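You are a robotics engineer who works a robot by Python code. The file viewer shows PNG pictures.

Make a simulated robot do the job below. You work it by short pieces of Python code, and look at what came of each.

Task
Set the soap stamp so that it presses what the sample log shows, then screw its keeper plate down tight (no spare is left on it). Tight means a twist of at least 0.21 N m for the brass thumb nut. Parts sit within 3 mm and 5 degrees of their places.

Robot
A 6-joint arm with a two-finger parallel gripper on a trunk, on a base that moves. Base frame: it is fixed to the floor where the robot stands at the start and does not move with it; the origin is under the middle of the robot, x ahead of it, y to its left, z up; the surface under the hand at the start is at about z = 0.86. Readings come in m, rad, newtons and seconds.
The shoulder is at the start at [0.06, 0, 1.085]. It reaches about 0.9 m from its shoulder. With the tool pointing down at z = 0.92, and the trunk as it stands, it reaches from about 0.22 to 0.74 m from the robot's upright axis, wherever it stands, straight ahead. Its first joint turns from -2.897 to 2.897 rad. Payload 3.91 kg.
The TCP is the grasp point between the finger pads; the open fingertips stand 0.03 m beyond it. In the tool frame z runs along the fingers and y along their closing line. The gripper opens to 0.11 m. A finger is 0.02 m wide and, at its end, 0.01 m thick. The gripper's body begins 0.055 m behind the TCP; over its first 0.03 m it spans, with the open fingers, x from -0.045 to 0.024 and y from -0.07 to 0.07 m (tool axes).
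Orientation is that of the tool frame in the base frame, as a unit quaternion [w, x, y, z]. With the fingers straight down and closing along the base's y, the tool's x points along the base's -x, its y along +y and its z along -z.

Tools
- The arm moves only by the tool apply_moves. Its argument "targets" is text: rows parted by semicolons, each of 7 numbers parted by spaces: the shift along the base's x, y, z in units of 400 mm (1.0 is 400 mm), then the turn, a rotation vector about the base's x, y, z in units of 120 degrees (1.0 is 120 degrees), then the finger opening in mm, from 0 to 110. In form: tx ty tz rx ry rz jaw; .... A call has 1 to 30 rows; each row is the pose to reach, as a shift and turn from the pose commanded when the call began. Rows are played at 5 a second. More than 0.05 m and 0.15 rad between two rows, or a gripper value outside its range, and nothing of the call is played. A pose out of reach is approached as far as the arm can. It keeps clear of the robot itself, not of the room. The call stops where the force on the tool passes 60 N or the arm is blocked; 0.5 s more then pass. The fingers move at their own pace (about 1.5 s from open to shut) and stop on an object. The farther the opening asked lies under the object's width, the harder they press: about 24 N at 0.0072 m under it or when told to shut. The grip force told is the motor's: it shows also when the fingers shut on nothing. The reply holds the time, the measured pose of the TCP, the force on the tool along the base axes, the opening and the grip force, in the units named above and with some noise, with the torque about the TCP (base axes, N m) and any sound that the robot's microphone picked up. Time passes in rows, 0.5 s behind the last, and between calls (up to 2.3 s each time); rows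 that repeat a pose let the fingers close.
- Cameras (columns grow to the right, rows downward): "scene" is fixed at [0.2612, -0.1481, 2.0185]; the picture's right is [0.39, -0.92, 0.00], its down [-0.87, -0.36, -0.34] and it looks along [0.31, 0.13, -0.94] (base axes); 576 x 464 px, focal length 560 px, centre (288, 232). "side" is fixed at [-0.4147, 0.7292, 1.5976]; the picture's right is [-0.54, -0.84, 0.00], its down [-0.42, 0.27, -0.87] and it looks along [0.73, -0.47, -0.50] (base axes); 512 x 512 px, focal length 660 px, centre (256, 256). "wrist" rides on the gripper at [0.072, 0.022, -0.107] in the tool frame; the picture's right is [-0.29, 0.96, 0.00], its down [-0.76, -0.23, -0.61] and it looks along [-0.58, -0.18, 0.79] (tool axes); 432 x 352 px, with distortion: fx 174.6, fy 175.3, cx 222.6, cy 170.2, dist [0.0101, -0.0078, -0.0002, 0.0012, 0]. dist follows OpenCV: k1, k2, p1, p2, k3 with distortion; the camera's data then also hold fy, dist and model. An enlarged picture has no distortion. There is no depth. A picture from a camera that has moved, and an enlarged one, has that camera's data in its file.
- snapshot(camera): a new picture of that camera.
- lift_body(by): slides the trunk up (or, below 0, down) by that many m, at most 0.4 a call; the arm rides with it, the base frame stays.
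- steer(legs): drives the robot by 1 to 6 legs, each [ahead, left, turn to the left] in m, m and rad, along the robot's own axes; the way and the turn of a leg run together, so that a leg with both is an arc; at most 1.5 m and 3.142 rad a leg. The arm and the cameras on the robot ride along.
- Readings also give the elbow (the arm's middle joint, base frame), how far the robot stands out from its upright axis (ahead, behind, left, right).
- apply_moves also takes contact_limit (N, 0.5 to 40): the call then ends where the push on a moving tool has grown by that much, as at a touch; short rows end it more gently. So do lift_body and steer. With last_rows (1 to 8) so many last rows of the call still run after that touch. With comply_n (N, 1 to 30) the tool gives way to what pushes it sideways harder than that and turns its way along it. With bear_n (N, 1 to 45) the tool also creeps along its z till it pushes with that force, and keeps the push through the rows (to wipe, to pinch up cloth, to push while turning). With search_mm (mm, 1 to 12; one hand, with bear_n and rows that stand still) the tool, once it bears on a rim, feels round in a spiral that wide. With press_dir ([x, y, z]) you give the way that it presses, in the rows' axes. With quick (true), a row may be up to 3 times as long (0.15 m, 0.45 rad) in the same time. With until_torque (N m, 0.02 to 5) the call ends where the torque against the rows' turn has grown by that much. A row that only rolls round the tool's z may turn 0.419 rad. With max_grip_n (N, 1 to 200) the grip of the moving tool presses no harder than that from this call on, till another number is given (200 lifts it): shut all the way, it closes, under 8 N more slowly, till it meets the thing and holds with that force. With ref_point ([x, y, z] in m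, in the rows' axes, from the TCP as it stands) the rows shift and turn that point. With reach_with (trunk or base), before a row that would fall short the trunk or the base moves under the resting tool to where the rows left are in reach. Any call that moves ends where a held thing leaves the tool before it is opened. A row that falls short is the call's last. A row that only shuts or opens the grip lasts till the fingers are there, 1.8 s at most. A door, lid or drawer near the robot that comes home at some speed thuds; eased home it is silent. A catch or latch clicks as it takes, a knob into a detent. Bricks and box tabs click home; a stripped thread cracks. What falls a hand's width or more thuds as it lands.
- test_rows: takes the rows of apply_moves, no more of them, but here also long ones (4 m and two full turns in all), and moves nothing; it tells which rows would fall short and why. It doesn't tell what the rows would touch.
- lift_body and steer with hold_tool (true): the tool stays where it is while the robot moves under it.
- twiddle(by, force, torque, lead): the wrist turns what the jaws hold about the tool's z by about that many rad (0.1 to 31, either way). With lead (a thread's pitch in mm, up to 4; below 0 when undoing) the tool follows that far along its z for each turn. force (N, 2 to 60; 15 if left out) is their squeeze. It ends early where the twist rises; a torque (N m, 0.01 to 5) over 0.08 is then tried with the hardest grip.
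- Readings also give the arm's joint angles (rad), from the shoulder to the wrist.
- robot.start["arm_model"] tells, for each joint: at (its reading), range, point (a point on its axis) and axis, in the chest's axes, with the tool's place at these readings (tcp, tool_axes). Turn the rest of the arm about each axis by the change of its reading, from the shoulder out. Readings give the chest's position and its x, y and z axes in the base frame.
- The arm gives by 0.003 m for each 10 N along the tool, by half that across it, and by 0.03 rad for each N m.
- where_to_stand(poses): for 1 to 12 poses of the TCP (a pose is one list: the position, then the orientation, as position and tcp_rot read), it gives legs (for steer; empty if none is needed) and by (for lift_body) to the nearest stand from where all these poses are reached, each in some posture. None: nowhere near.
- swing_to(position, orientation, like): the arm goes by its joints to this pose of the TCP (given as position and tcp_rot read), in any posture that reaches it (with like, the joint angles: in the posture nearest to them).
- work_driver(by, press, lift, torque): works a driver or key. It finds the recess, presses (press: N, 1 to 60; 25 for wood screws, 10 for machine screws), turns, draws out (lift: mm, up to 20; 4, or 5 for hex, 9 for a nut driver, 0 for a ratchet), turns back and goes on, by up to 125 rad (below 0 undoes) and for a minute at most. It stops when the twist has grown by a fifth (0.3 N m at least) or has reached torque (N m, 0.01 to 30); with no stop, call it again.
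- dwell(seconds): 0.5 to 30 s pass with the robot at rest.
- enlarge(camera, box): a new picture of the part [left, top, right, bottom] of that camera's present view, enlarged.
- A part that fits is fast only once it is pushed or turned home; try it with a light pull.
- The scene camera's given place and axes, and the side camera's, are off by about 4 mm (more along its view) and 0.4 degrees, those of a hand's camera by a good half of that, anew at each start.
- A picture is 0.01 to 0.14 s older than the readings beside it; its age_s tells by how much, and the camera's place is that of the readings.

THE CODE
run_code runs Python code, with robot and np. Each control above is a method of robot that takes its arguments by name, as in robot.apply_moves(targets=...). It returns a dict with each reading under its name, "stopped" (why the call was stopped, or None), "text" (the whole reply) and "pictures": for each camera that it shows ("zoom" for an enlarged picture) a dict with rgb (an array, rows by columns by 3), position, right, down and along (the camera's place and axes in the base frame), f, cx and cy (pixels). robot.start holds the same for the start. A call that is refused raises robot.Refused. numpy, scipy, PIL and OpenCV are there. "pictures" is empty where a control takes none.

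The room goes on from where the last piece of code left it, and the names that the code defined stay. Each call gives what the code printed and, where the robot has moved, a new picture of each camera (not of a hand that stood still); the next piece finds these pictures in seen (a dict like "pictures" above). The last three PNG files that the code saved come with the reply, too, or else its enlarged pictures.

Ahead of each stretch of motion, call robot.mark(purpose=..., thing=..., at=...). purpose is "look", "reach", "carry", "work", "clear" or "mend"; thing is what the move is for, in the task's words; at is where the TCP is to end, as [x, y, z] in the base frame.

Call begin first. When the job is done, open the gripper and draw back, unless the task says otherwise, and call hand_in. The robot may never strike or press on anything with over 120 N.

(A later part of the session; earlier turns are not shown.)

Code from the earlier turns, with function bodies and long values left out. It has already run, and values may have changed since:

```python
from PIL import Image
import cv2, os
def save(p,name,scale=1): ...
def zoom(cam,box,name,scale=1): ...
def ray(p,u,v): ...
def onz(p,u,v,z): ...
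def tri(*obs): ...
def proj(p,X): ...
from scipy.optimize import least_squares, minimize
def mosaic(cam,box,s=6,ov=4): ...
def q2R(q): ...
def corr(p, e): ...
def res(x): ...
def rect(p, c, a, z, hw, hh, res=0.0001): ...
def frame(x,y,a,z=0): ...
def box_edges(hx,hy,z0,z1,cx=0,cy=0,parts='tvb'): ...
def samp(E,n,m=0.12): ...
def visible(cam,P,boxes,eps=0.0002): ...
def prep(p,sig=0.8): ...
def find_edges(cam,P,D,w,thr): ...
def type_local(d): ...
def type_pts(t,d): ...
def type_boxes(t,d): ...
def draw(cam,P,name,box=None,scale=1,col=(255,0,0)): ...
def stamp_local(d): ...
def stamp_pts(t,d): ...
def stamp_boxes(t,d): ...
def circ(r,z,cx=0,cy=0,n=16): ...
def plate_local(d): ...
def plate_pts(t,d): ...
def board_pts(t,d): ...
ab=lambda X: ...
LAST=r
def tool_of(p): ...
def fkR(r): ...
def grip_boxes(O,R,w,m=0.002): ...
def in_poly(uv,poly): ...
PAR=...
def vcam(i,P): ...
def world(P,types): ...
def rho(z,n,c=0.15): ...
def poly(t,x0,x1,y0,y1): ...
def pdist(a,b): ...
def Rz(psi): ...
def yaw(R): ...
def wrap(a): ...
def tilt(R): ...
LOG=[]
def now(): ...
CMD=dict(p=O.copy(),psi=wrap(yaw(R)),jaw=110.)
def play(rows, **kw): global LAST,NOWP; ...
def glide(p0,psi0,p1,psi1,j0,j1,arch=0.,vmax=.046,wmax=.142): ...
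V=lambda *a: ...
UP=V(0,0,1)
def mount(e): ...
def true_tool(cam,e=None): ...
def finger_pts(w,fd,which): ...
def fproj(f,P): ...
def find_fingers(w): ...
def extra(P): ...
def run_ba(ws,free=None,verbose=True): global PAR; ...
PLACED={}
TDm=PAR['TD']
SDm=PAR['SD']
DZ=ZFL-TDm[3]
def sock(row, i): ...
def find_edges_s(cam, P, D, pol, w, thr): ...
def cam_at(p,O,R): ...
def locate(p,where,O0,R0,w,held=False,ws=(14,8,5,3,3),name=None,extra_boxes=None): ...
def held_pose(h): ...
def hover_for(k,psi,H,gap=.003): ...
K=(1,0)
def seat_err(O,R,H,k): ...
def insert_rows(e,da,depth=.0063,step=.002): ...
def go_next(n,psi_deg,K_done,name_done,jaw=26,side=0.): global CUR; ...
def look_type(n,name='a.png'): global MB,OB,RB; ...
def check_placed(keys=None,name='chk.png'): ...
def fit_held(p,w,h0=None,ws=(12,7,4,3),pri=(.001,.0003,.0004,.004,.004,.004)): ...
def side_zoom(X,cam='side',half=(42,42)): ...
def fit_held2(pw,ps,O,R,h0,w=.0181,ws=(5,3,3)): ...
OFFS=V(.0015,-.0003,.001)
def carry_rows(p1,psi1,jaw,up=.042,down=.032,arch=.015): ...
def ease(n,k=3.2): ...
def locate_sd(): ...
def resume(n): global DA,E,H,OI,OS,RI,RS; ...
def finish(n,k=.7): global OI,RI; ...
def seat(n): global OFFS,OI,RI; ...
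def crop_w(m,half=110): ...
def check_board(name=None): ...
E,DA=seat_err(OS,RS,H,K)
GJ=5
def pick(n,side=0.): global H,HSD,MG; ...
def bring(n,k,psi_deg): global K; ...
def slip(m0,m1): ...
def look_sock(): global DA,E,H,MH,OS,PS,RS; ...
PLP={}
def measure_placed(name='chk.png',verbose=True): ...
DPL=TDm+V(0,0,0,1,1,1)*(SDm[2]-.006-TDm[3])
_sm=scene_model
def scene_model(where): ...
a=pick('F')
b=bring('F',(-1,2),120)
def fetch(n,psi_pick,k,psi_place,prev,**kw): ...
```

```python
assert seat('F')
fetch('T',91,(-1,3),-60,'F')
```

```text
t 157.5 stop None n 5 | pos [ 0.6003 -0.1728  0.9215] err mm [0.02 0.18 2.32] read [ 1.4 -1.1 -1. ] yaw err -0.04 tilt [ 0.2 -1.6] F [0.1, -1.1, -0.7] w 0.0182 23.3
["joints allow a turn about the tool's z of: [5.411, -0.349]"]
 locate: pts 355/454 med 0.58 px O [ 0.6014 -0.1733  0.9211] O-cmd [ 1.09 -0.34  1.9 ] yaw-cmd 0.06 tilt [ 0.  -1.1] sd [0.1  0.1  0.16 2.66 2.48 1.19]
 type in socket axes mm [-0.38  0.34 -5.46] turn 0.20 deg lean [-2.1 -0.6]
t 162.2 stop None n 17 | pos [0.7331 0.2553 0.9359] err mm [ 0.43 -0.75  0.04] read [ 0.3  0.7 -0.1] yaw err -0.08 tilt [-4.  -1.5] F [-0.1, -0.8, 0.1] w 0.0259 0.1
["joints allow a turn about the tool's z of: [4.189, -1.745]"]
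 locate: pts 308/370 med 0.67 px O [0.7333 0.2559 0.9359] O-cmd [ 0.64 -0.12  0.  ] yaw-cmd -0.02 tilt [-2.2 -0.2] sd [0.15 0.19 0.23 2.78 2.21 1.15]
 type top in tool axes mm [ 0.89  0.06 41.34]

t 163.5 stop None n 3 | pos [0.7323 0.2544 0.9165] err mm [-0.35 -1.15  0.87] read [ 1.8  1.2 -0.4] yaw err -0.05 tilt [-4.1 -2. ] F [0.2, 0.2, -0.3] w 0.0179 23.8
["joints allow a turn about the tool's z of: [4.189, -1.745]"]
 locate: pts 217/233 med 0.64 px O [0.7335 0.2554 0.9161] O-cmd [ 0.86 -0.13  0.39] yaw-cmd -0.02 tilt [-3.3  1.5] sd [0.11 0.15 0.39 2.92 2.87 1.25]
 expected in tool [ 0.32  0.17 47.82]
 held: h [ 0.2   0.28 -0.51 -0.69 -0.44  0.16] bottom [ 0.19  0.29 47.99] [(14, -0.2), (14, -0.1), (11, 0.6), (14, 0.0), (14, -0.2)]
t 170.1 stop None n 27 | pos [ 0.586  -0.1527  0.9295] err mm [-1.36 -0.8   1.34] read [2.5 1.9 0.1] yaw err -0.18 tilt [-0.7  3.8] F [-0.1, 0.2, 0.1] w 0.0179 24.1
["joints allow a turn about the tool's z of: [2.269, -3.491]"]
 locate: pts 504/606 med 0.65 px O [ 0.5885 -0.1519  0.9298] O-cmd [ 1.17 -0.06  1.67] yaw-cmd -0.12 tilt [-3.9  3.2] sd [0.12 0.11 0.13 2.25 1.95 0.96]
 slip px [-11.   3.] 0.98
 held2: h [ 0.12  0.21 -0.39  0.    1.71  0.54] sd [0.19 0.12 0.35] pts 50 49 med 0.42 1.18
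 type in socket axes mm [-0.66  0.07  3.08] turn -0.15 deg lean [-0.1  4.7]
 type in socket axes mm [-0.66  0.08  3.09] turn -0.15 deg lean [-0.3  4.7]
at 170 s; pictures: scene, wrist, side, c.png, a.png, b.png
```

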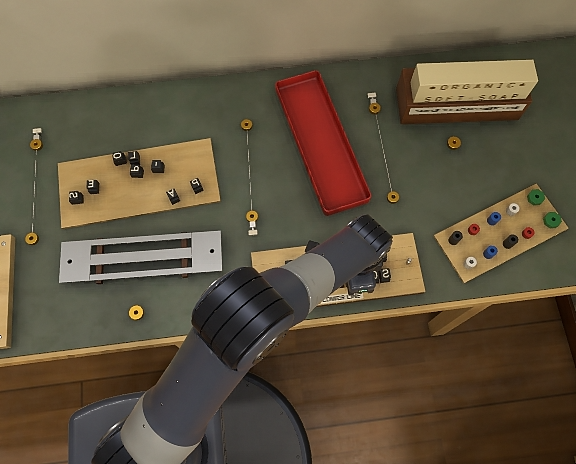

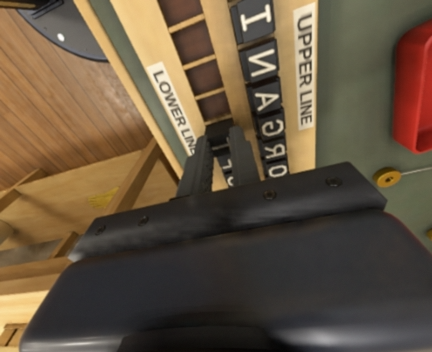

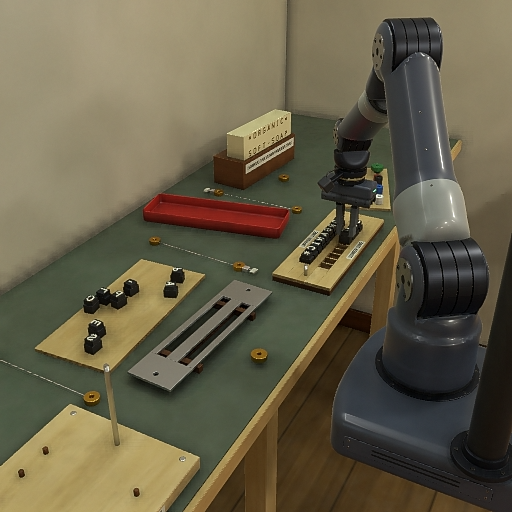

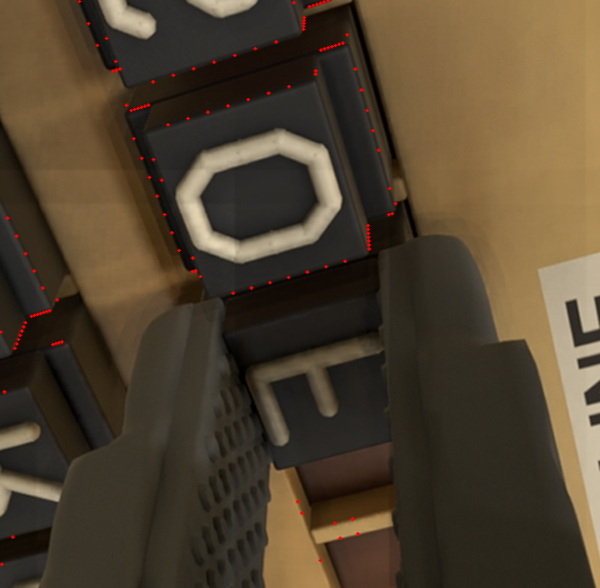

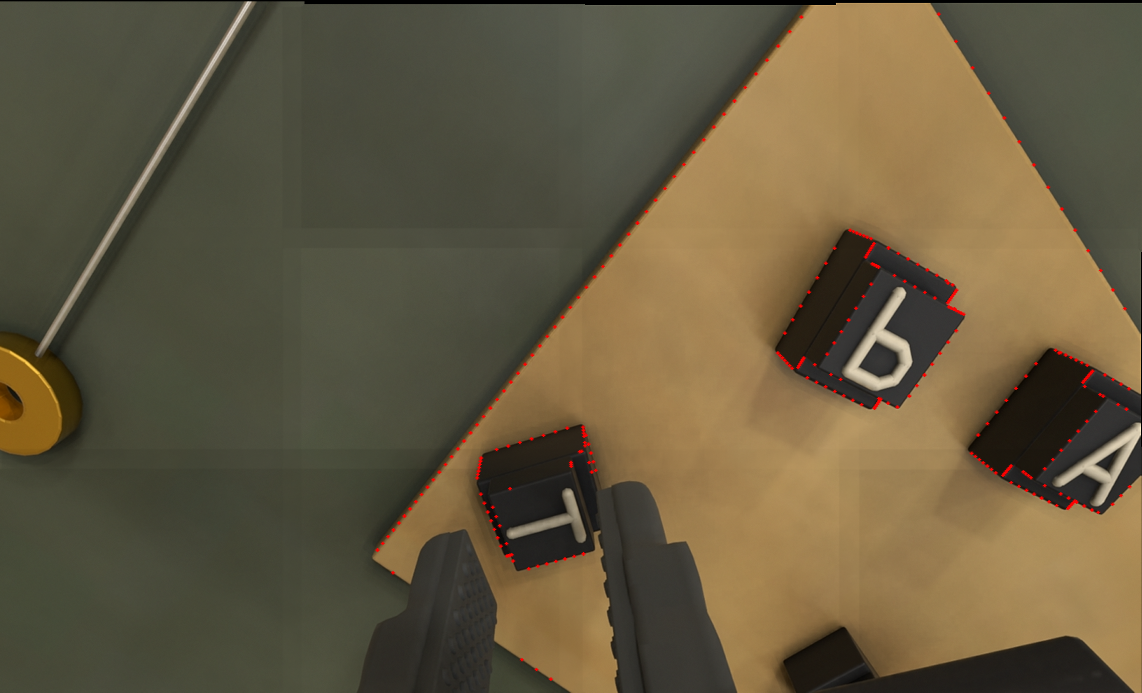

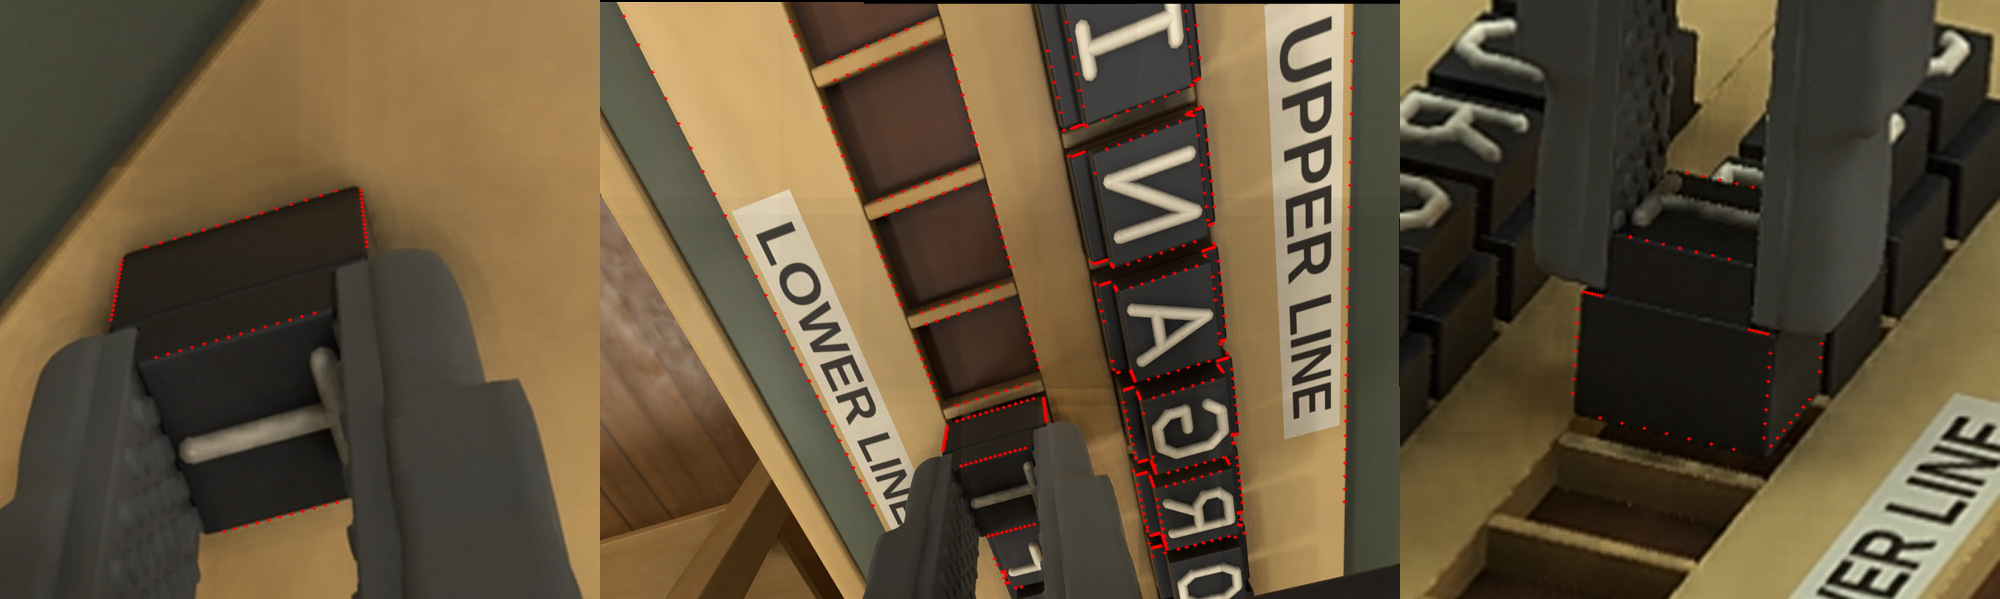

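```python
insert_rows.__defaults__=(.0065,.002)
OFFB=V(.0007,-.0008,.001)
assert seat('T')
fetch('-',23,(-1,4),-60,'T')
```

```text
t 171.4 stop None n 5 | pos [ 0.5868 -0.1537  0.9209] err mm [-0.8  -1.62  2.3 ] read [ 2.6  1.3 -1.6] yaw err -0.3 tilt [-0.2  1.7] F [-0.3, -0.3, 3.4] w 0.0179 23.6
["joints allow a turn about the tool's z of: [2.269, -3.491]"]
 locate: pts 473/551 med 0.70 px O [ 0.5886 -0.153   0.9206] O-cmd [ 1.03 -0.9   2.03] yaw-cmd -0.21 tilt [-3.1  2.8] sd [0.1  0.1  0.13 2.3  1.86 0.96]
 type in socket axes mm [ 0.3  -0.31 -6.11] turn -0.14 deg lean [0.2 3.9]
t 176.2 stop None n 18 | pos [0.6656 0.3377 0.9366] err mm [-0.77 -0.69  0.56] read [1.5 0.3 0.5] yaw err -0.23 tilt [-1.8  0.4] F [-0.5, -0.6, -0.3] w 0.0262 0.1
["joints allow a turn about the tool's z of: [2.793, -2.967]"]
 locate: pts 577/738 med 0.51 px O [0.6665 0.3375 0.9372] O-cmd [ 0.13 -0.89  1.2 ] yaw-cmd -0.31 tilt [-1.7 -1.8] sd [0.11 0.12 0.1  1.36 1.71 0.63]
 type top in tool axes mm [-0.52 -0.04 42.64]

t 177.5 stop None n 3 | pos [0.6666 0.3372 0.9168] err mm [-0.14 -1.3   1.53] read [ 1.4 -0.4 -0.7] yaw err 0.15 tilt [-1.9  1.3] F [0.1, 0.1, 0.9] w 0.0183 24.1
["joints allow a turn about the tool's z of: [2.793, -2.967]"]
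 locate: pts 422/556 med 0.53 px O [0.6666 0.3368 0.9168] O-cmd [-0.11 -1.7   1.52] yaw-cmd 0.00 tilt [-3.1 -0.9] sd [0.08 0.1  0.1  1.42 1.83 0.65]
 expected in tool [-0.84  0.73 48.53]
 held: h [-0.83  0.24  0.01 -0.44  2.95  0.91] bottom [-0.76  0.25 48.5 ] [(14, 0.1), (14, -2.7), (10, 0.8), (14, -0.2), (14, 0.3)]
t 181.6 stop None n 19 | pos [ 0.5757 -0.1342  0.9314] err mm [ 0.74 -3.7   2.88] read [ 0.3  2.1 -0.3] yaw err 0.24 tilt [ 1.5 -0.3] F [1.4, -0.6, 2.7] w 0.0183 24.0
["joints allow a turn about the tool's z of: [2.269, -3.665]"]
 locate: pts 508/612 med 0.59 px O [ 0.5758 -0.133   0.9311] O-cmd [ 0.81 -2.53  2.64] yaw-cmd 0.23 tilt [-2.2  3.3] sd [0.12 0.12 0.13 2.25 1.86 0.92]
 slip px [  0. -12.] 0.96
 held2: h [-1.24  0.05 -0.69  0.43 -0.01  0.29] sd [0.25 0.13 0.74] pts 24 16 med 0.63 0.5
 type in socket axes mm [ 1.97 -1.58  4.7 ] turn 0.21 deg lean [-0.3  4.4]
 type in socket axes mm [ 1.92 -1.56  4.63] turn 0.21 deg lean [0.  4.3]
at 182 s; pictures: scene, wrist, side, c.png, a.png, b.png
```

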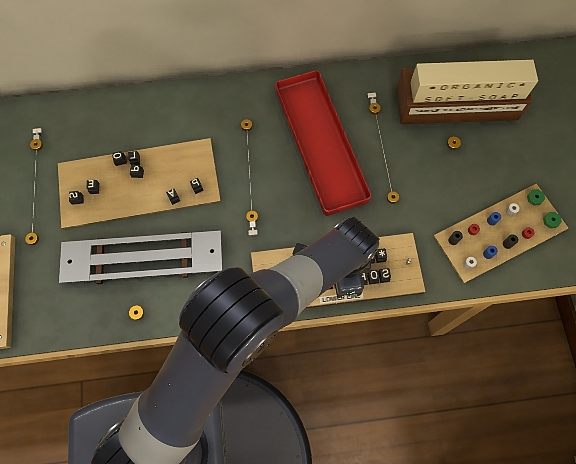

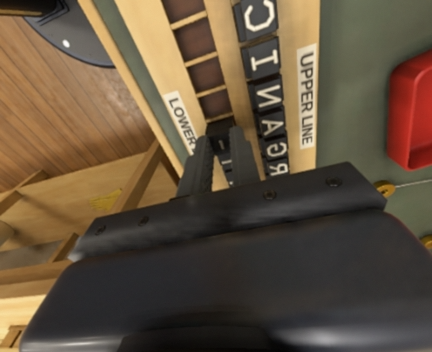

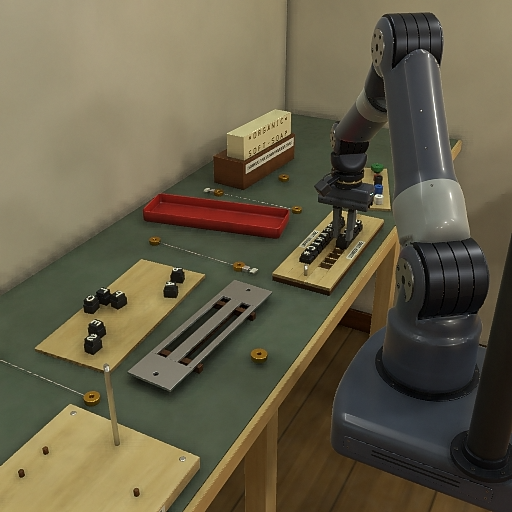

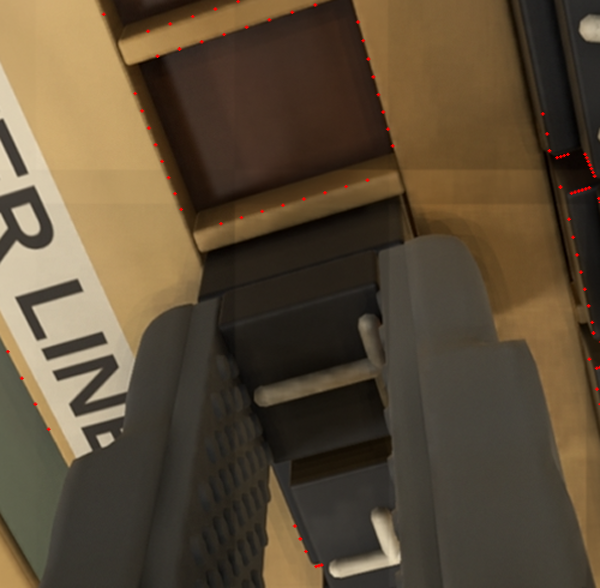

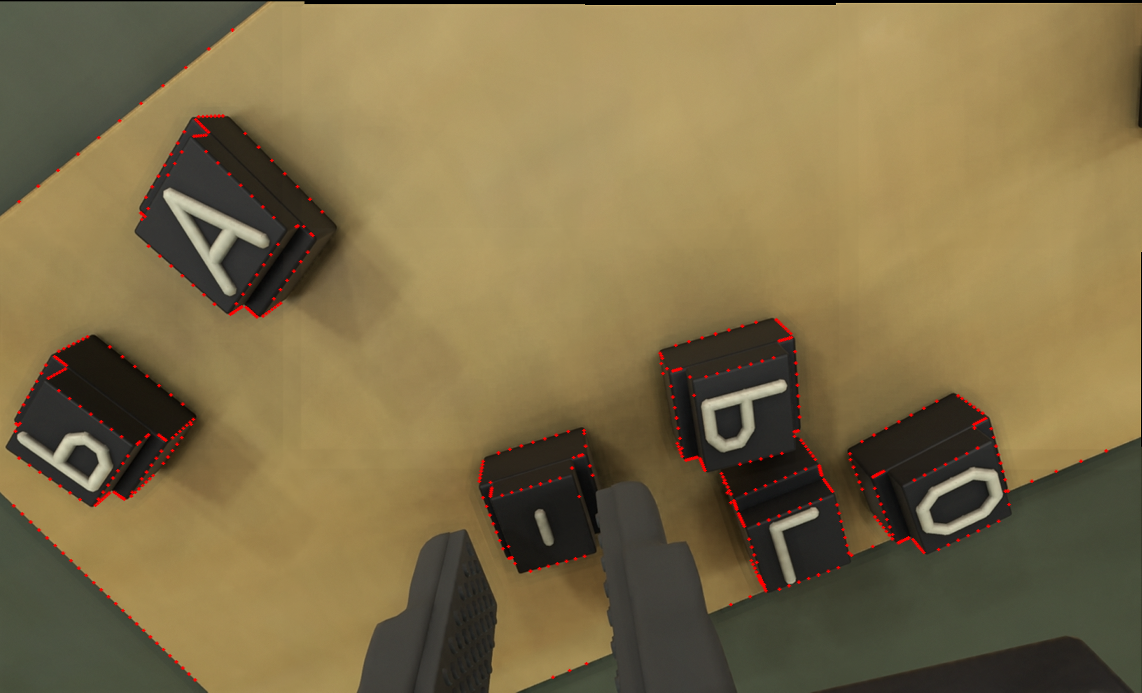

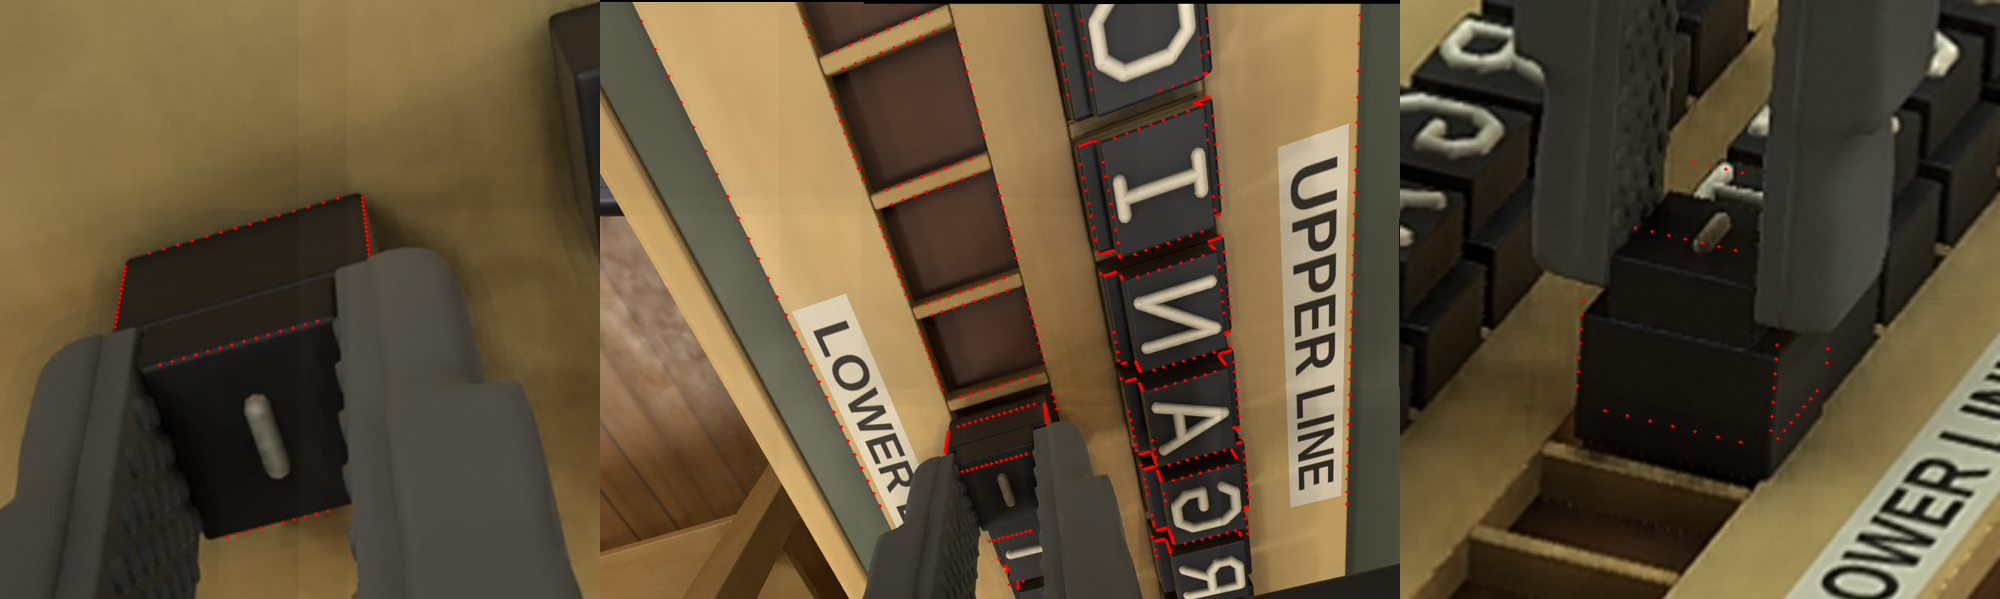

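```python
Hp=V(-.00083,.00024,0,0,.002,0)
Image.fromarray(np.hstack([crop_w(MG,130),crop_w(MH,130)])).resize((1600,800)).save('a.png')
def fit_held3(pw,ps,O,R,h0,w=.0181,ws=(5,3,3),prr=.03):
    d=TDm-V(0,0,0,TDm[3],TDm[3],TDm[3]);wb,hb,hh,z0,z1,z2=d
    E=[[(-wb/2,-hb/2,0),(-wb/2,hb/2,0)],[(-wb/2,-hh/2,z2),(-wb/2,hh/2,z2)],[(wb/2,-hh/2,z2),(wb/2,hh/2,z2)],[(-wb/2,-hb/2,0),(-wb/2,-hb/2,z1)],[(-wb/2,hb/2,0),(-wb/2,hb/2,z1)]]
    P,D=samp(E,14,.1);grp=np.repeat(np.arange(5),14);cw=cam_at(pw,O,R);cs=corr(ps,PAR['ES']);h=h0.copy();hp=h0.copy()
    P2,D2=type_local(d)
    W=lambda h,P:O+(held_pose(h)[0]+P@held_pose(h)[1].T)@R.T
    for wpx in ws:
        o,A=held_pose(h);X=W(h,P);gb=grip_boxes(O,R,w,.0004);vis=visible(cw,X,gb)
        oth=sum([type_boxes(sock(*j),TDm+V(.001,.001,.001,DZ,DZ,DZ+.002)) for j in PLACED],[]);vis&=visible(cw,X,oth)
        q,nn,ok,lum=find_edges_s(cw,X,D@(R@A).T,np.zeros(len(X)),wpx,1.5);ok&=vis&((lum<135)|(grp==0)|(grp>2))&(grp!=1)
        X2=W(h,P2);own=[(O+R@o,R@A,(-wb/2,-hb/2,-.0002),(wb/2,hb/2,z1)),(O+R@o,R@A,(-wb/2,-hh/2,z1-.001),(wb/2,hh/2,z2))]
        v2=visible(cs,X2,gb+own+oth)&(X2[:,2]>SDm[2]-.001)
        q2,n2,ok2,b=find_edges(cs,X2,D2@(R@A).T,min(wpx,4),6);ok2&=v2
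        f=lambda h:np.r_[((proj(cw,W(h,P))-q)*nn).sum(1)[ok]/2,((proj(cs,W(h,P2))-q2)*n2).sum(1)[ok2]/1.2,(h-hp)/V(.002,.0004,.003,.01,prr,.006)]
        s=least_squares(f,h,x_scale=1e-3,loss=lambda z:rho(z,ok.sum()+ok2.sum(),.08));h=s.x
    print(' held3: h',np.round(h*1000,2),'pts',int(ok.sum()),int(ok2.sum()),'med',np.round(np.median(np.abs(s.fun[:ok.sum()]))*2,2),np.round(np.median(np.abs(s.fun[ok.sum():-6]))*1.2,2))
    return h,W(h,P)[vis],W(h,P2)[v2]
for z in(.003,.004,.005):
    Hs,X1,X2=fit_held3(MH,PS,OS,RS,Hp+V(0,0,z,0,0,0),ws=(7,4,3));seat_err(OS,RS,Hs,K)
Hs,X1,X2=fit_held3(MH,PS,OS,RS,Hp+V(0,0,.004,0,0,0),ws=(7,4,3))
a=draw(corr(PS,PAR['ES']),X2,None,box=[175,175,335,345],scale=5);b=draw(cam_at(MH,OS,RS),X1,None,box=[540,610,800,893],scale=3)
Image.fromarray(np.hstack([a[:845],b[:845]])).save('b.png');print(LAST['text'])
```

```text
held3: h [-1.14  0.11  4.03  0.26 11.71  0.34] pts 48 54 med 0.31 0.88
 type in socket axes mm [ 1.62 -1.53 -0.01] turn 0.21 deg lean [11.4  4.2]
 held3: h [-1.14  0.1   4.07 -0.58 10.53  0.01] pts 48 53 med 0.31 0.73
 type in socket axes mm [ 1.64 -1.52 -0.06] turn 0.22 deg lean [10.3  3.4]
 held3: h [-1.14  0.11  4.06  0.11 11.59  0.27] pts 48 55 med 0.3 0.84
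 type in socket axes mm [ 1.62 -1.53 -0.04] turn 0.21 deg lean [11.3  4.1]
 held3: h [-1.14  0.1   4.07 -0.58 10.53  0.01] pts 48 53 med 0.31 0.73
time_s: 181.6
position: [0.576, -0.1321, 0.9311]
tcp_rot: [0.0, 0.498, 0.867, 0.0]
wrist_force: [1.4, -0.6, 2.7]
ft_torque: [0.01, -0.07, -0.01]
gripper_width: 0.0183
finger_force: 24.0
joint angles: [0.913, 0.757, 0.0, 1.491, 0.0, 0.894, 0.649]
elbow: [0.3499, -0.0371, 1.3701]
joints allow a turn about the tool's z of: [2.269, -3.665]
trunk travel left (down, up): [-0.525, 0.065]
robot x, y, heading: [0.0854, 0.0187, 0.513]
stands out: [0.406, 0.296, 0.296, 0.432]
chest position: [0.0888, 0.0182, 1.0839]
chest axes: [[0.8685, 0.4957, -0.0004], [-0.4957, 0.8685, 0.0004], [0.0006, -0.0001, 1.0]]
at 182 s; pictures: a.png, b.png
```

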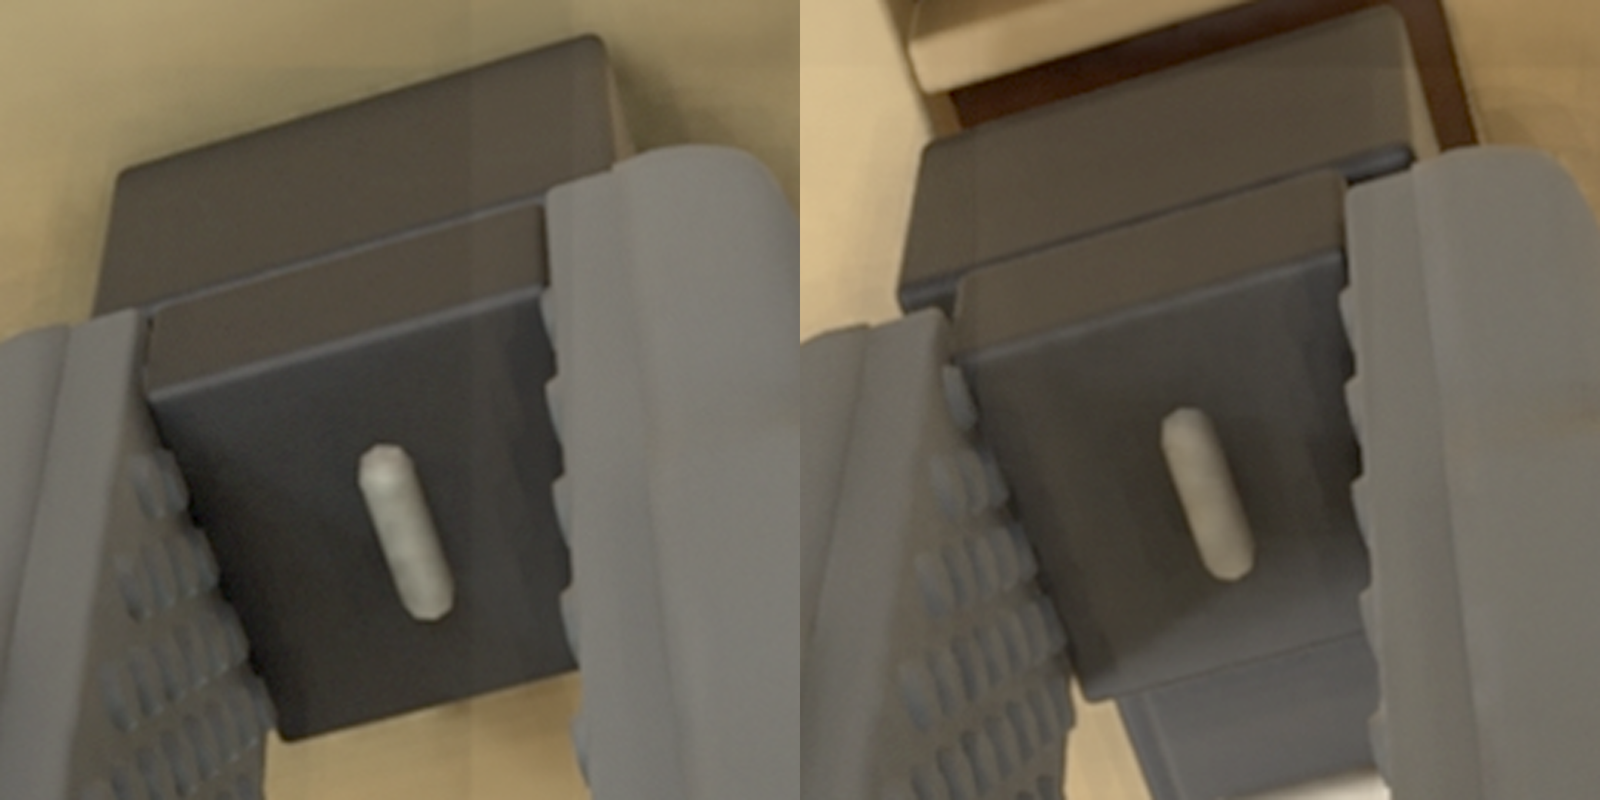

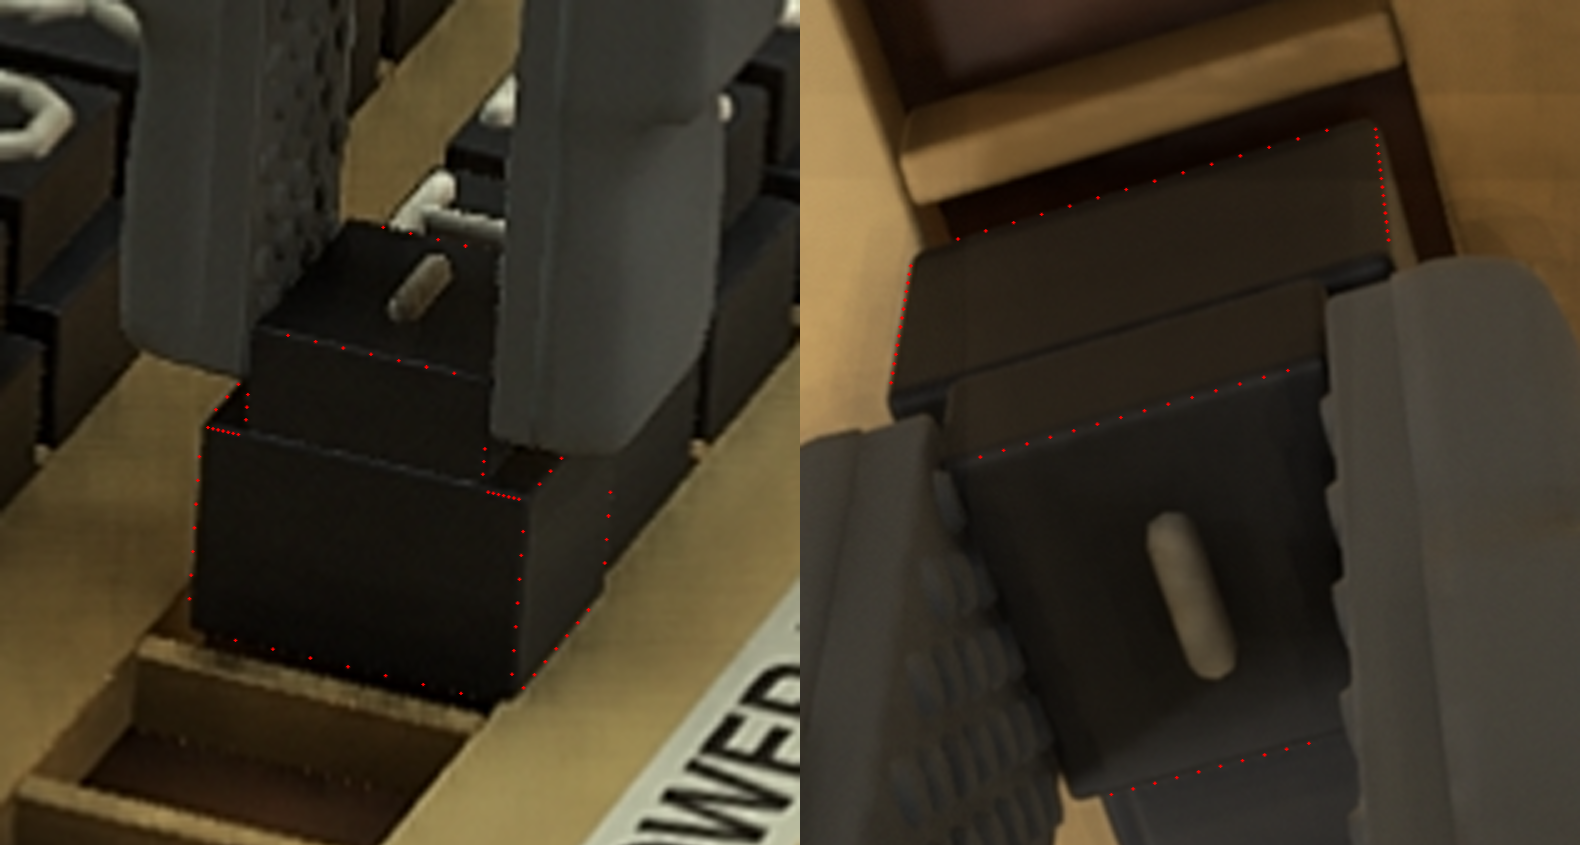

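```python
MH2=prep(mosaic('wrist',[110,10,330,175]),1.2)
O2,R2,Pv=locate(MH2,'stamp',OS,RS,.018,held=True)
PS2=side_zoom(O2-UP*.035);Hs2,X1,X2=fit_held3(MH2,PS2,O2,R2,Hs,ws=(5,3,3));seat_err(O2,R2,Hs2,K)
print(slip(MH,MH2));print([(l['r']['time_s']) for l in LOG[-8:]])
check_board()
draw(cam_at(MH2,O2,R2),np.vstack([Pv,X1]),'a.png',box=[300,300,1100,990],scale=1.3);
```

```text
locate: pts 511/613 med 0.58 px O [ 0.5759 -0.133   0.9312] O-cmd [ 0.86 -2.5   2.66] yaw-cmd 0.23 tilt [-2.8  4. ] sd [0.12 0.12 0.13 2.22 1.82 0.91]
 held3: h [-1.24  0.06  3.95 -2.34 17.97  0.8 ] pts 49 48 med 0.45 0.52
 type in socket axes mm [ 1.58 -1.52  0.09] turn 0.18 deg lean [17.6  2.6]
(array([0., 0.]), np.float32(0.9989298))
[157.5, 162.2, 163.5, 170.1, 171.4, 176.2, 177.5, 181.6]
O2 [-0.  -0.  -0.1]; L [-0. -0. -0.]; P1 [-0.   0.   0.2]; E [-0.  -0.  -0.2]; S1 [-0.  0.  0.]; P2 [-0.   0.  -0.2]; A2 [-0.  -0.   0.2];
at 182 s; pictures: a.png
```

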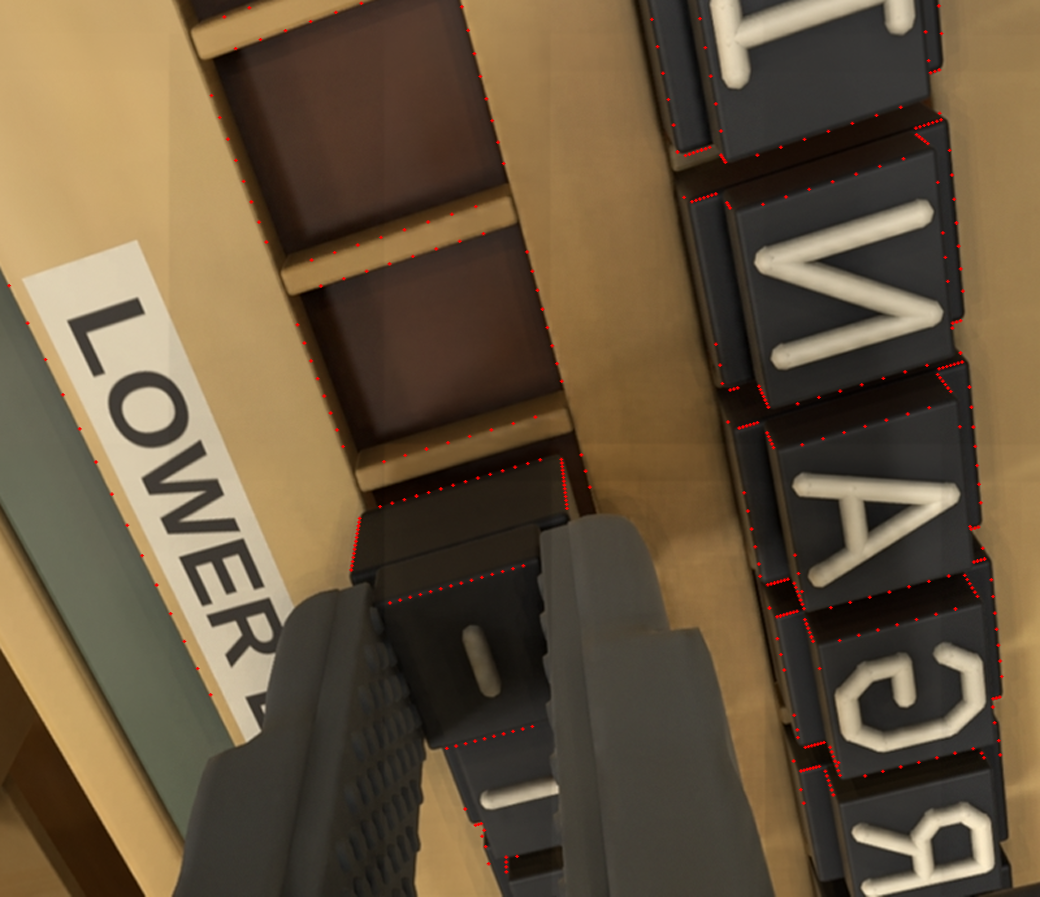

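```python
H=(Hs+Hs2)/2;e,da=seat_err(O2,R2,H,K)
tgt=CMD['p']+UP*.0028
robot.mark(purpose="mend",thing="the - type",at=list(tgt+OFFS))
play([(tgt,CMD['psi'],GJ),(tgt-V(e[0],e[1],0)*.45,CMD['psi']-da*.5,GJ)])
def relook():
    global OS,RS,MH,E,DA,H,PS
    MH=prep(mosaic('wrist',[110,10,330,175]),1.2)
    OS,RS,Pv=locate(MH,'stamp',CMD['p']+OFFS,Rz(CMD['psi']),.018,held=True)
    PS=side_zoom(OS-UP*.035);H,X1,X2=fit_held3(MH,PS,OS,RS,H,ws=(7,4,3),prr=.01);E,DA=seat_err(OS,RS,H,K)
    a=draw(corr(PS,PAR['ES']),X2,None,box=[175,175,335,345],scale=5);b=draw(cam_at(MH,OS,RS),X1,None,box=[540,610,800,893],scale=3)
    Image.fromarray(np.hstack([a[:845],b[:845]])).save('b.png')
relook()
```

```text
type in socket axes mm [ 1.61 -1.52  0.03] turn 0.21 deg lean [13.9  3.4]
t 183.0 stop None n 2 | pos [ 0.5746 -0.1307  0.9313] err mm [-0.67 -1.12  0.03] read [ 2.   1.  -0.1] yaw err -0.26 tilt [2.8 3.5] F [-0.3, 0.1, -0.1] w 0.0183 23.8
["joints allow a turn about the tool's z of: [2.269, -3.665]"]
 locate: pts 505/606 med 0.74 px O [ 0.5763 -0.13    0.9323] O-cmd [ 1.11 -0.48  0.98] yaw-cmd -0.14 tilt [-2.  7.] sd [0.12 0.12 0.13 2.29 1.92 0.97]
 held3: h [-1.31  0.05  4.12  1.44 28.02  1.23] pts 47 55 med 0.99 0.84
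 type in socket axes mm [-1.03  0.18  1.05] turn -0.32 deg lean [29.8  8.4]
at 183 s; pictures: scene, wrist, side, b.png
```

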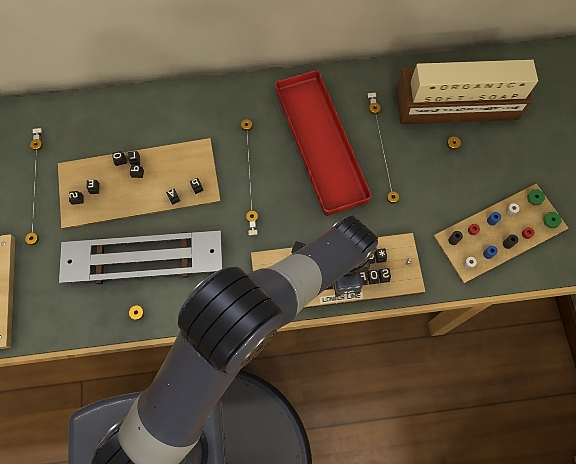

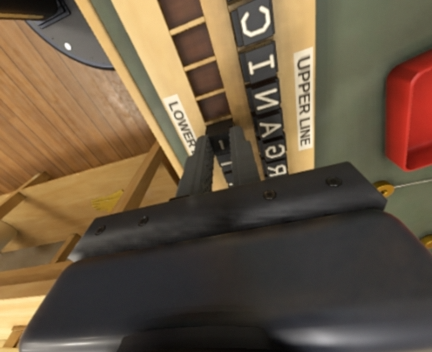

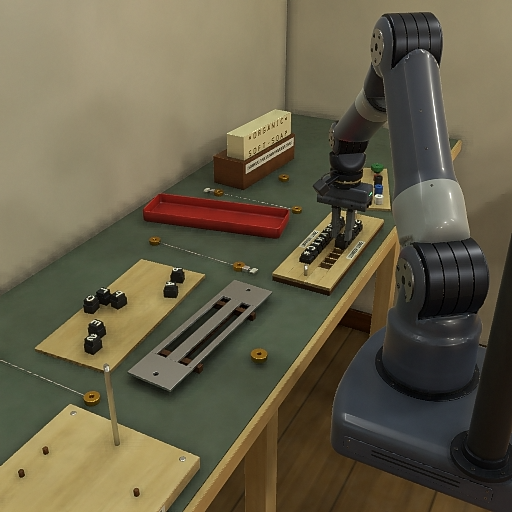

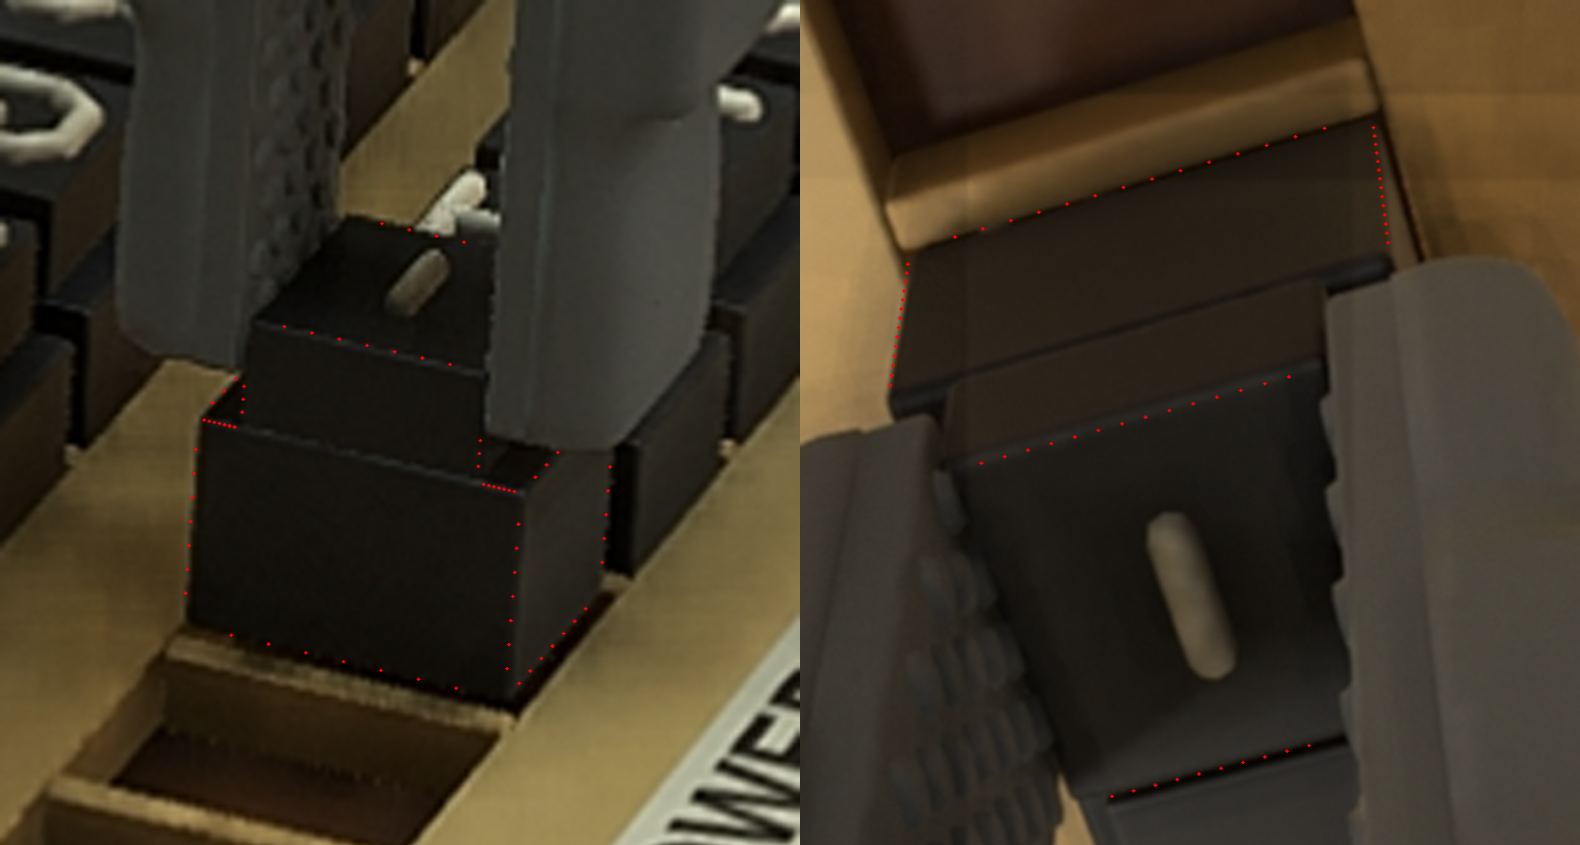

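```python
H=(Hs+H)/2;H[4]=.012;H[0]=-.0011;E,DA=seat_err(OS,RS,H,K)
off=OS-CMD['p'];lead=(OFFS-off)*V(.4,.4,0)
robot.mark(purpose="carry",thing="the - type",at=list(OS-E-UP*.0063))
rows=insert_rows(E+lead,DA*.5,depth=.0063);rows=[(V(rows[0][0][0],rows[0][0][1],CMD['p'][2]),rows[0][1],GJ)]+rows
r=play(rows,contact_limit=6)
mm=prep(mosaic('wrist',[110,10,330,175]),1.2)
OI,RI,Pv=locate(mm,'stamp',CMD['p']+off if r['stopped'] is None else NOWP[0],Rz(CMD['psi']),.018,held=True);seat_err(OI,RI,H,K)
ps=side_zoom(OI-UP*.035);H2,X1,X2=fit_held3(mm,ps,OI,RI,H,prr=.01);seat_err(OI,RI,H2,K)
a=draw(corr(ps,PAR['ES']),X2,None,box=[175,175,335,345],scale=5);b=draw(cam_at(mm,OI,RI),X1,None,box=[540,610,800,893],scale=3)
Image.fromarray(np.hstack([a[:845],b[:845]])).save('b.png')
```

```text
type in socket axes mm [-0.89  0.23  1.06] turn -0.28 deg lean [13.8  7.5]
t 184.3 stop None n 5 | pos [ 0.5751 -0.1301  0.9244] err mm [-0.37  0.23  0.44] read [ 1.6 -0.9 -1.3] yaw err -0.07 tilt [2.2 3.2] F [-0.2, -0.8, -0.3] w 0.0183 24.5
["joints allow a turn about the tool's z of: [2.269, -3.665]"]
 locate: pts 460/563 med 0.66 px O [ 0.5763 -0.1312  0.9253] O-cmd [ 0.82 -0.88  1.4 ] yaw-cmd -0.26 tilt [-0.9  5.5] sd [0.11 0.11 0.14 2.35 1.91 0.97]
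 type in socket axes mm [ 0.13 -0.32 -5.88] turn -0.26 deg lean [14.   5.6]
 held3: h [-0.85  0.16  3.6  -2.58 19.75  0.62] pts 41 35 med 0.5 1.0
 type in socket axes mm [-0.28 -0.17 -5.38] turn -0.26 deg lean [21.7  2.5]
at 184 s; pictures: scene, wrist, side, b.png
```

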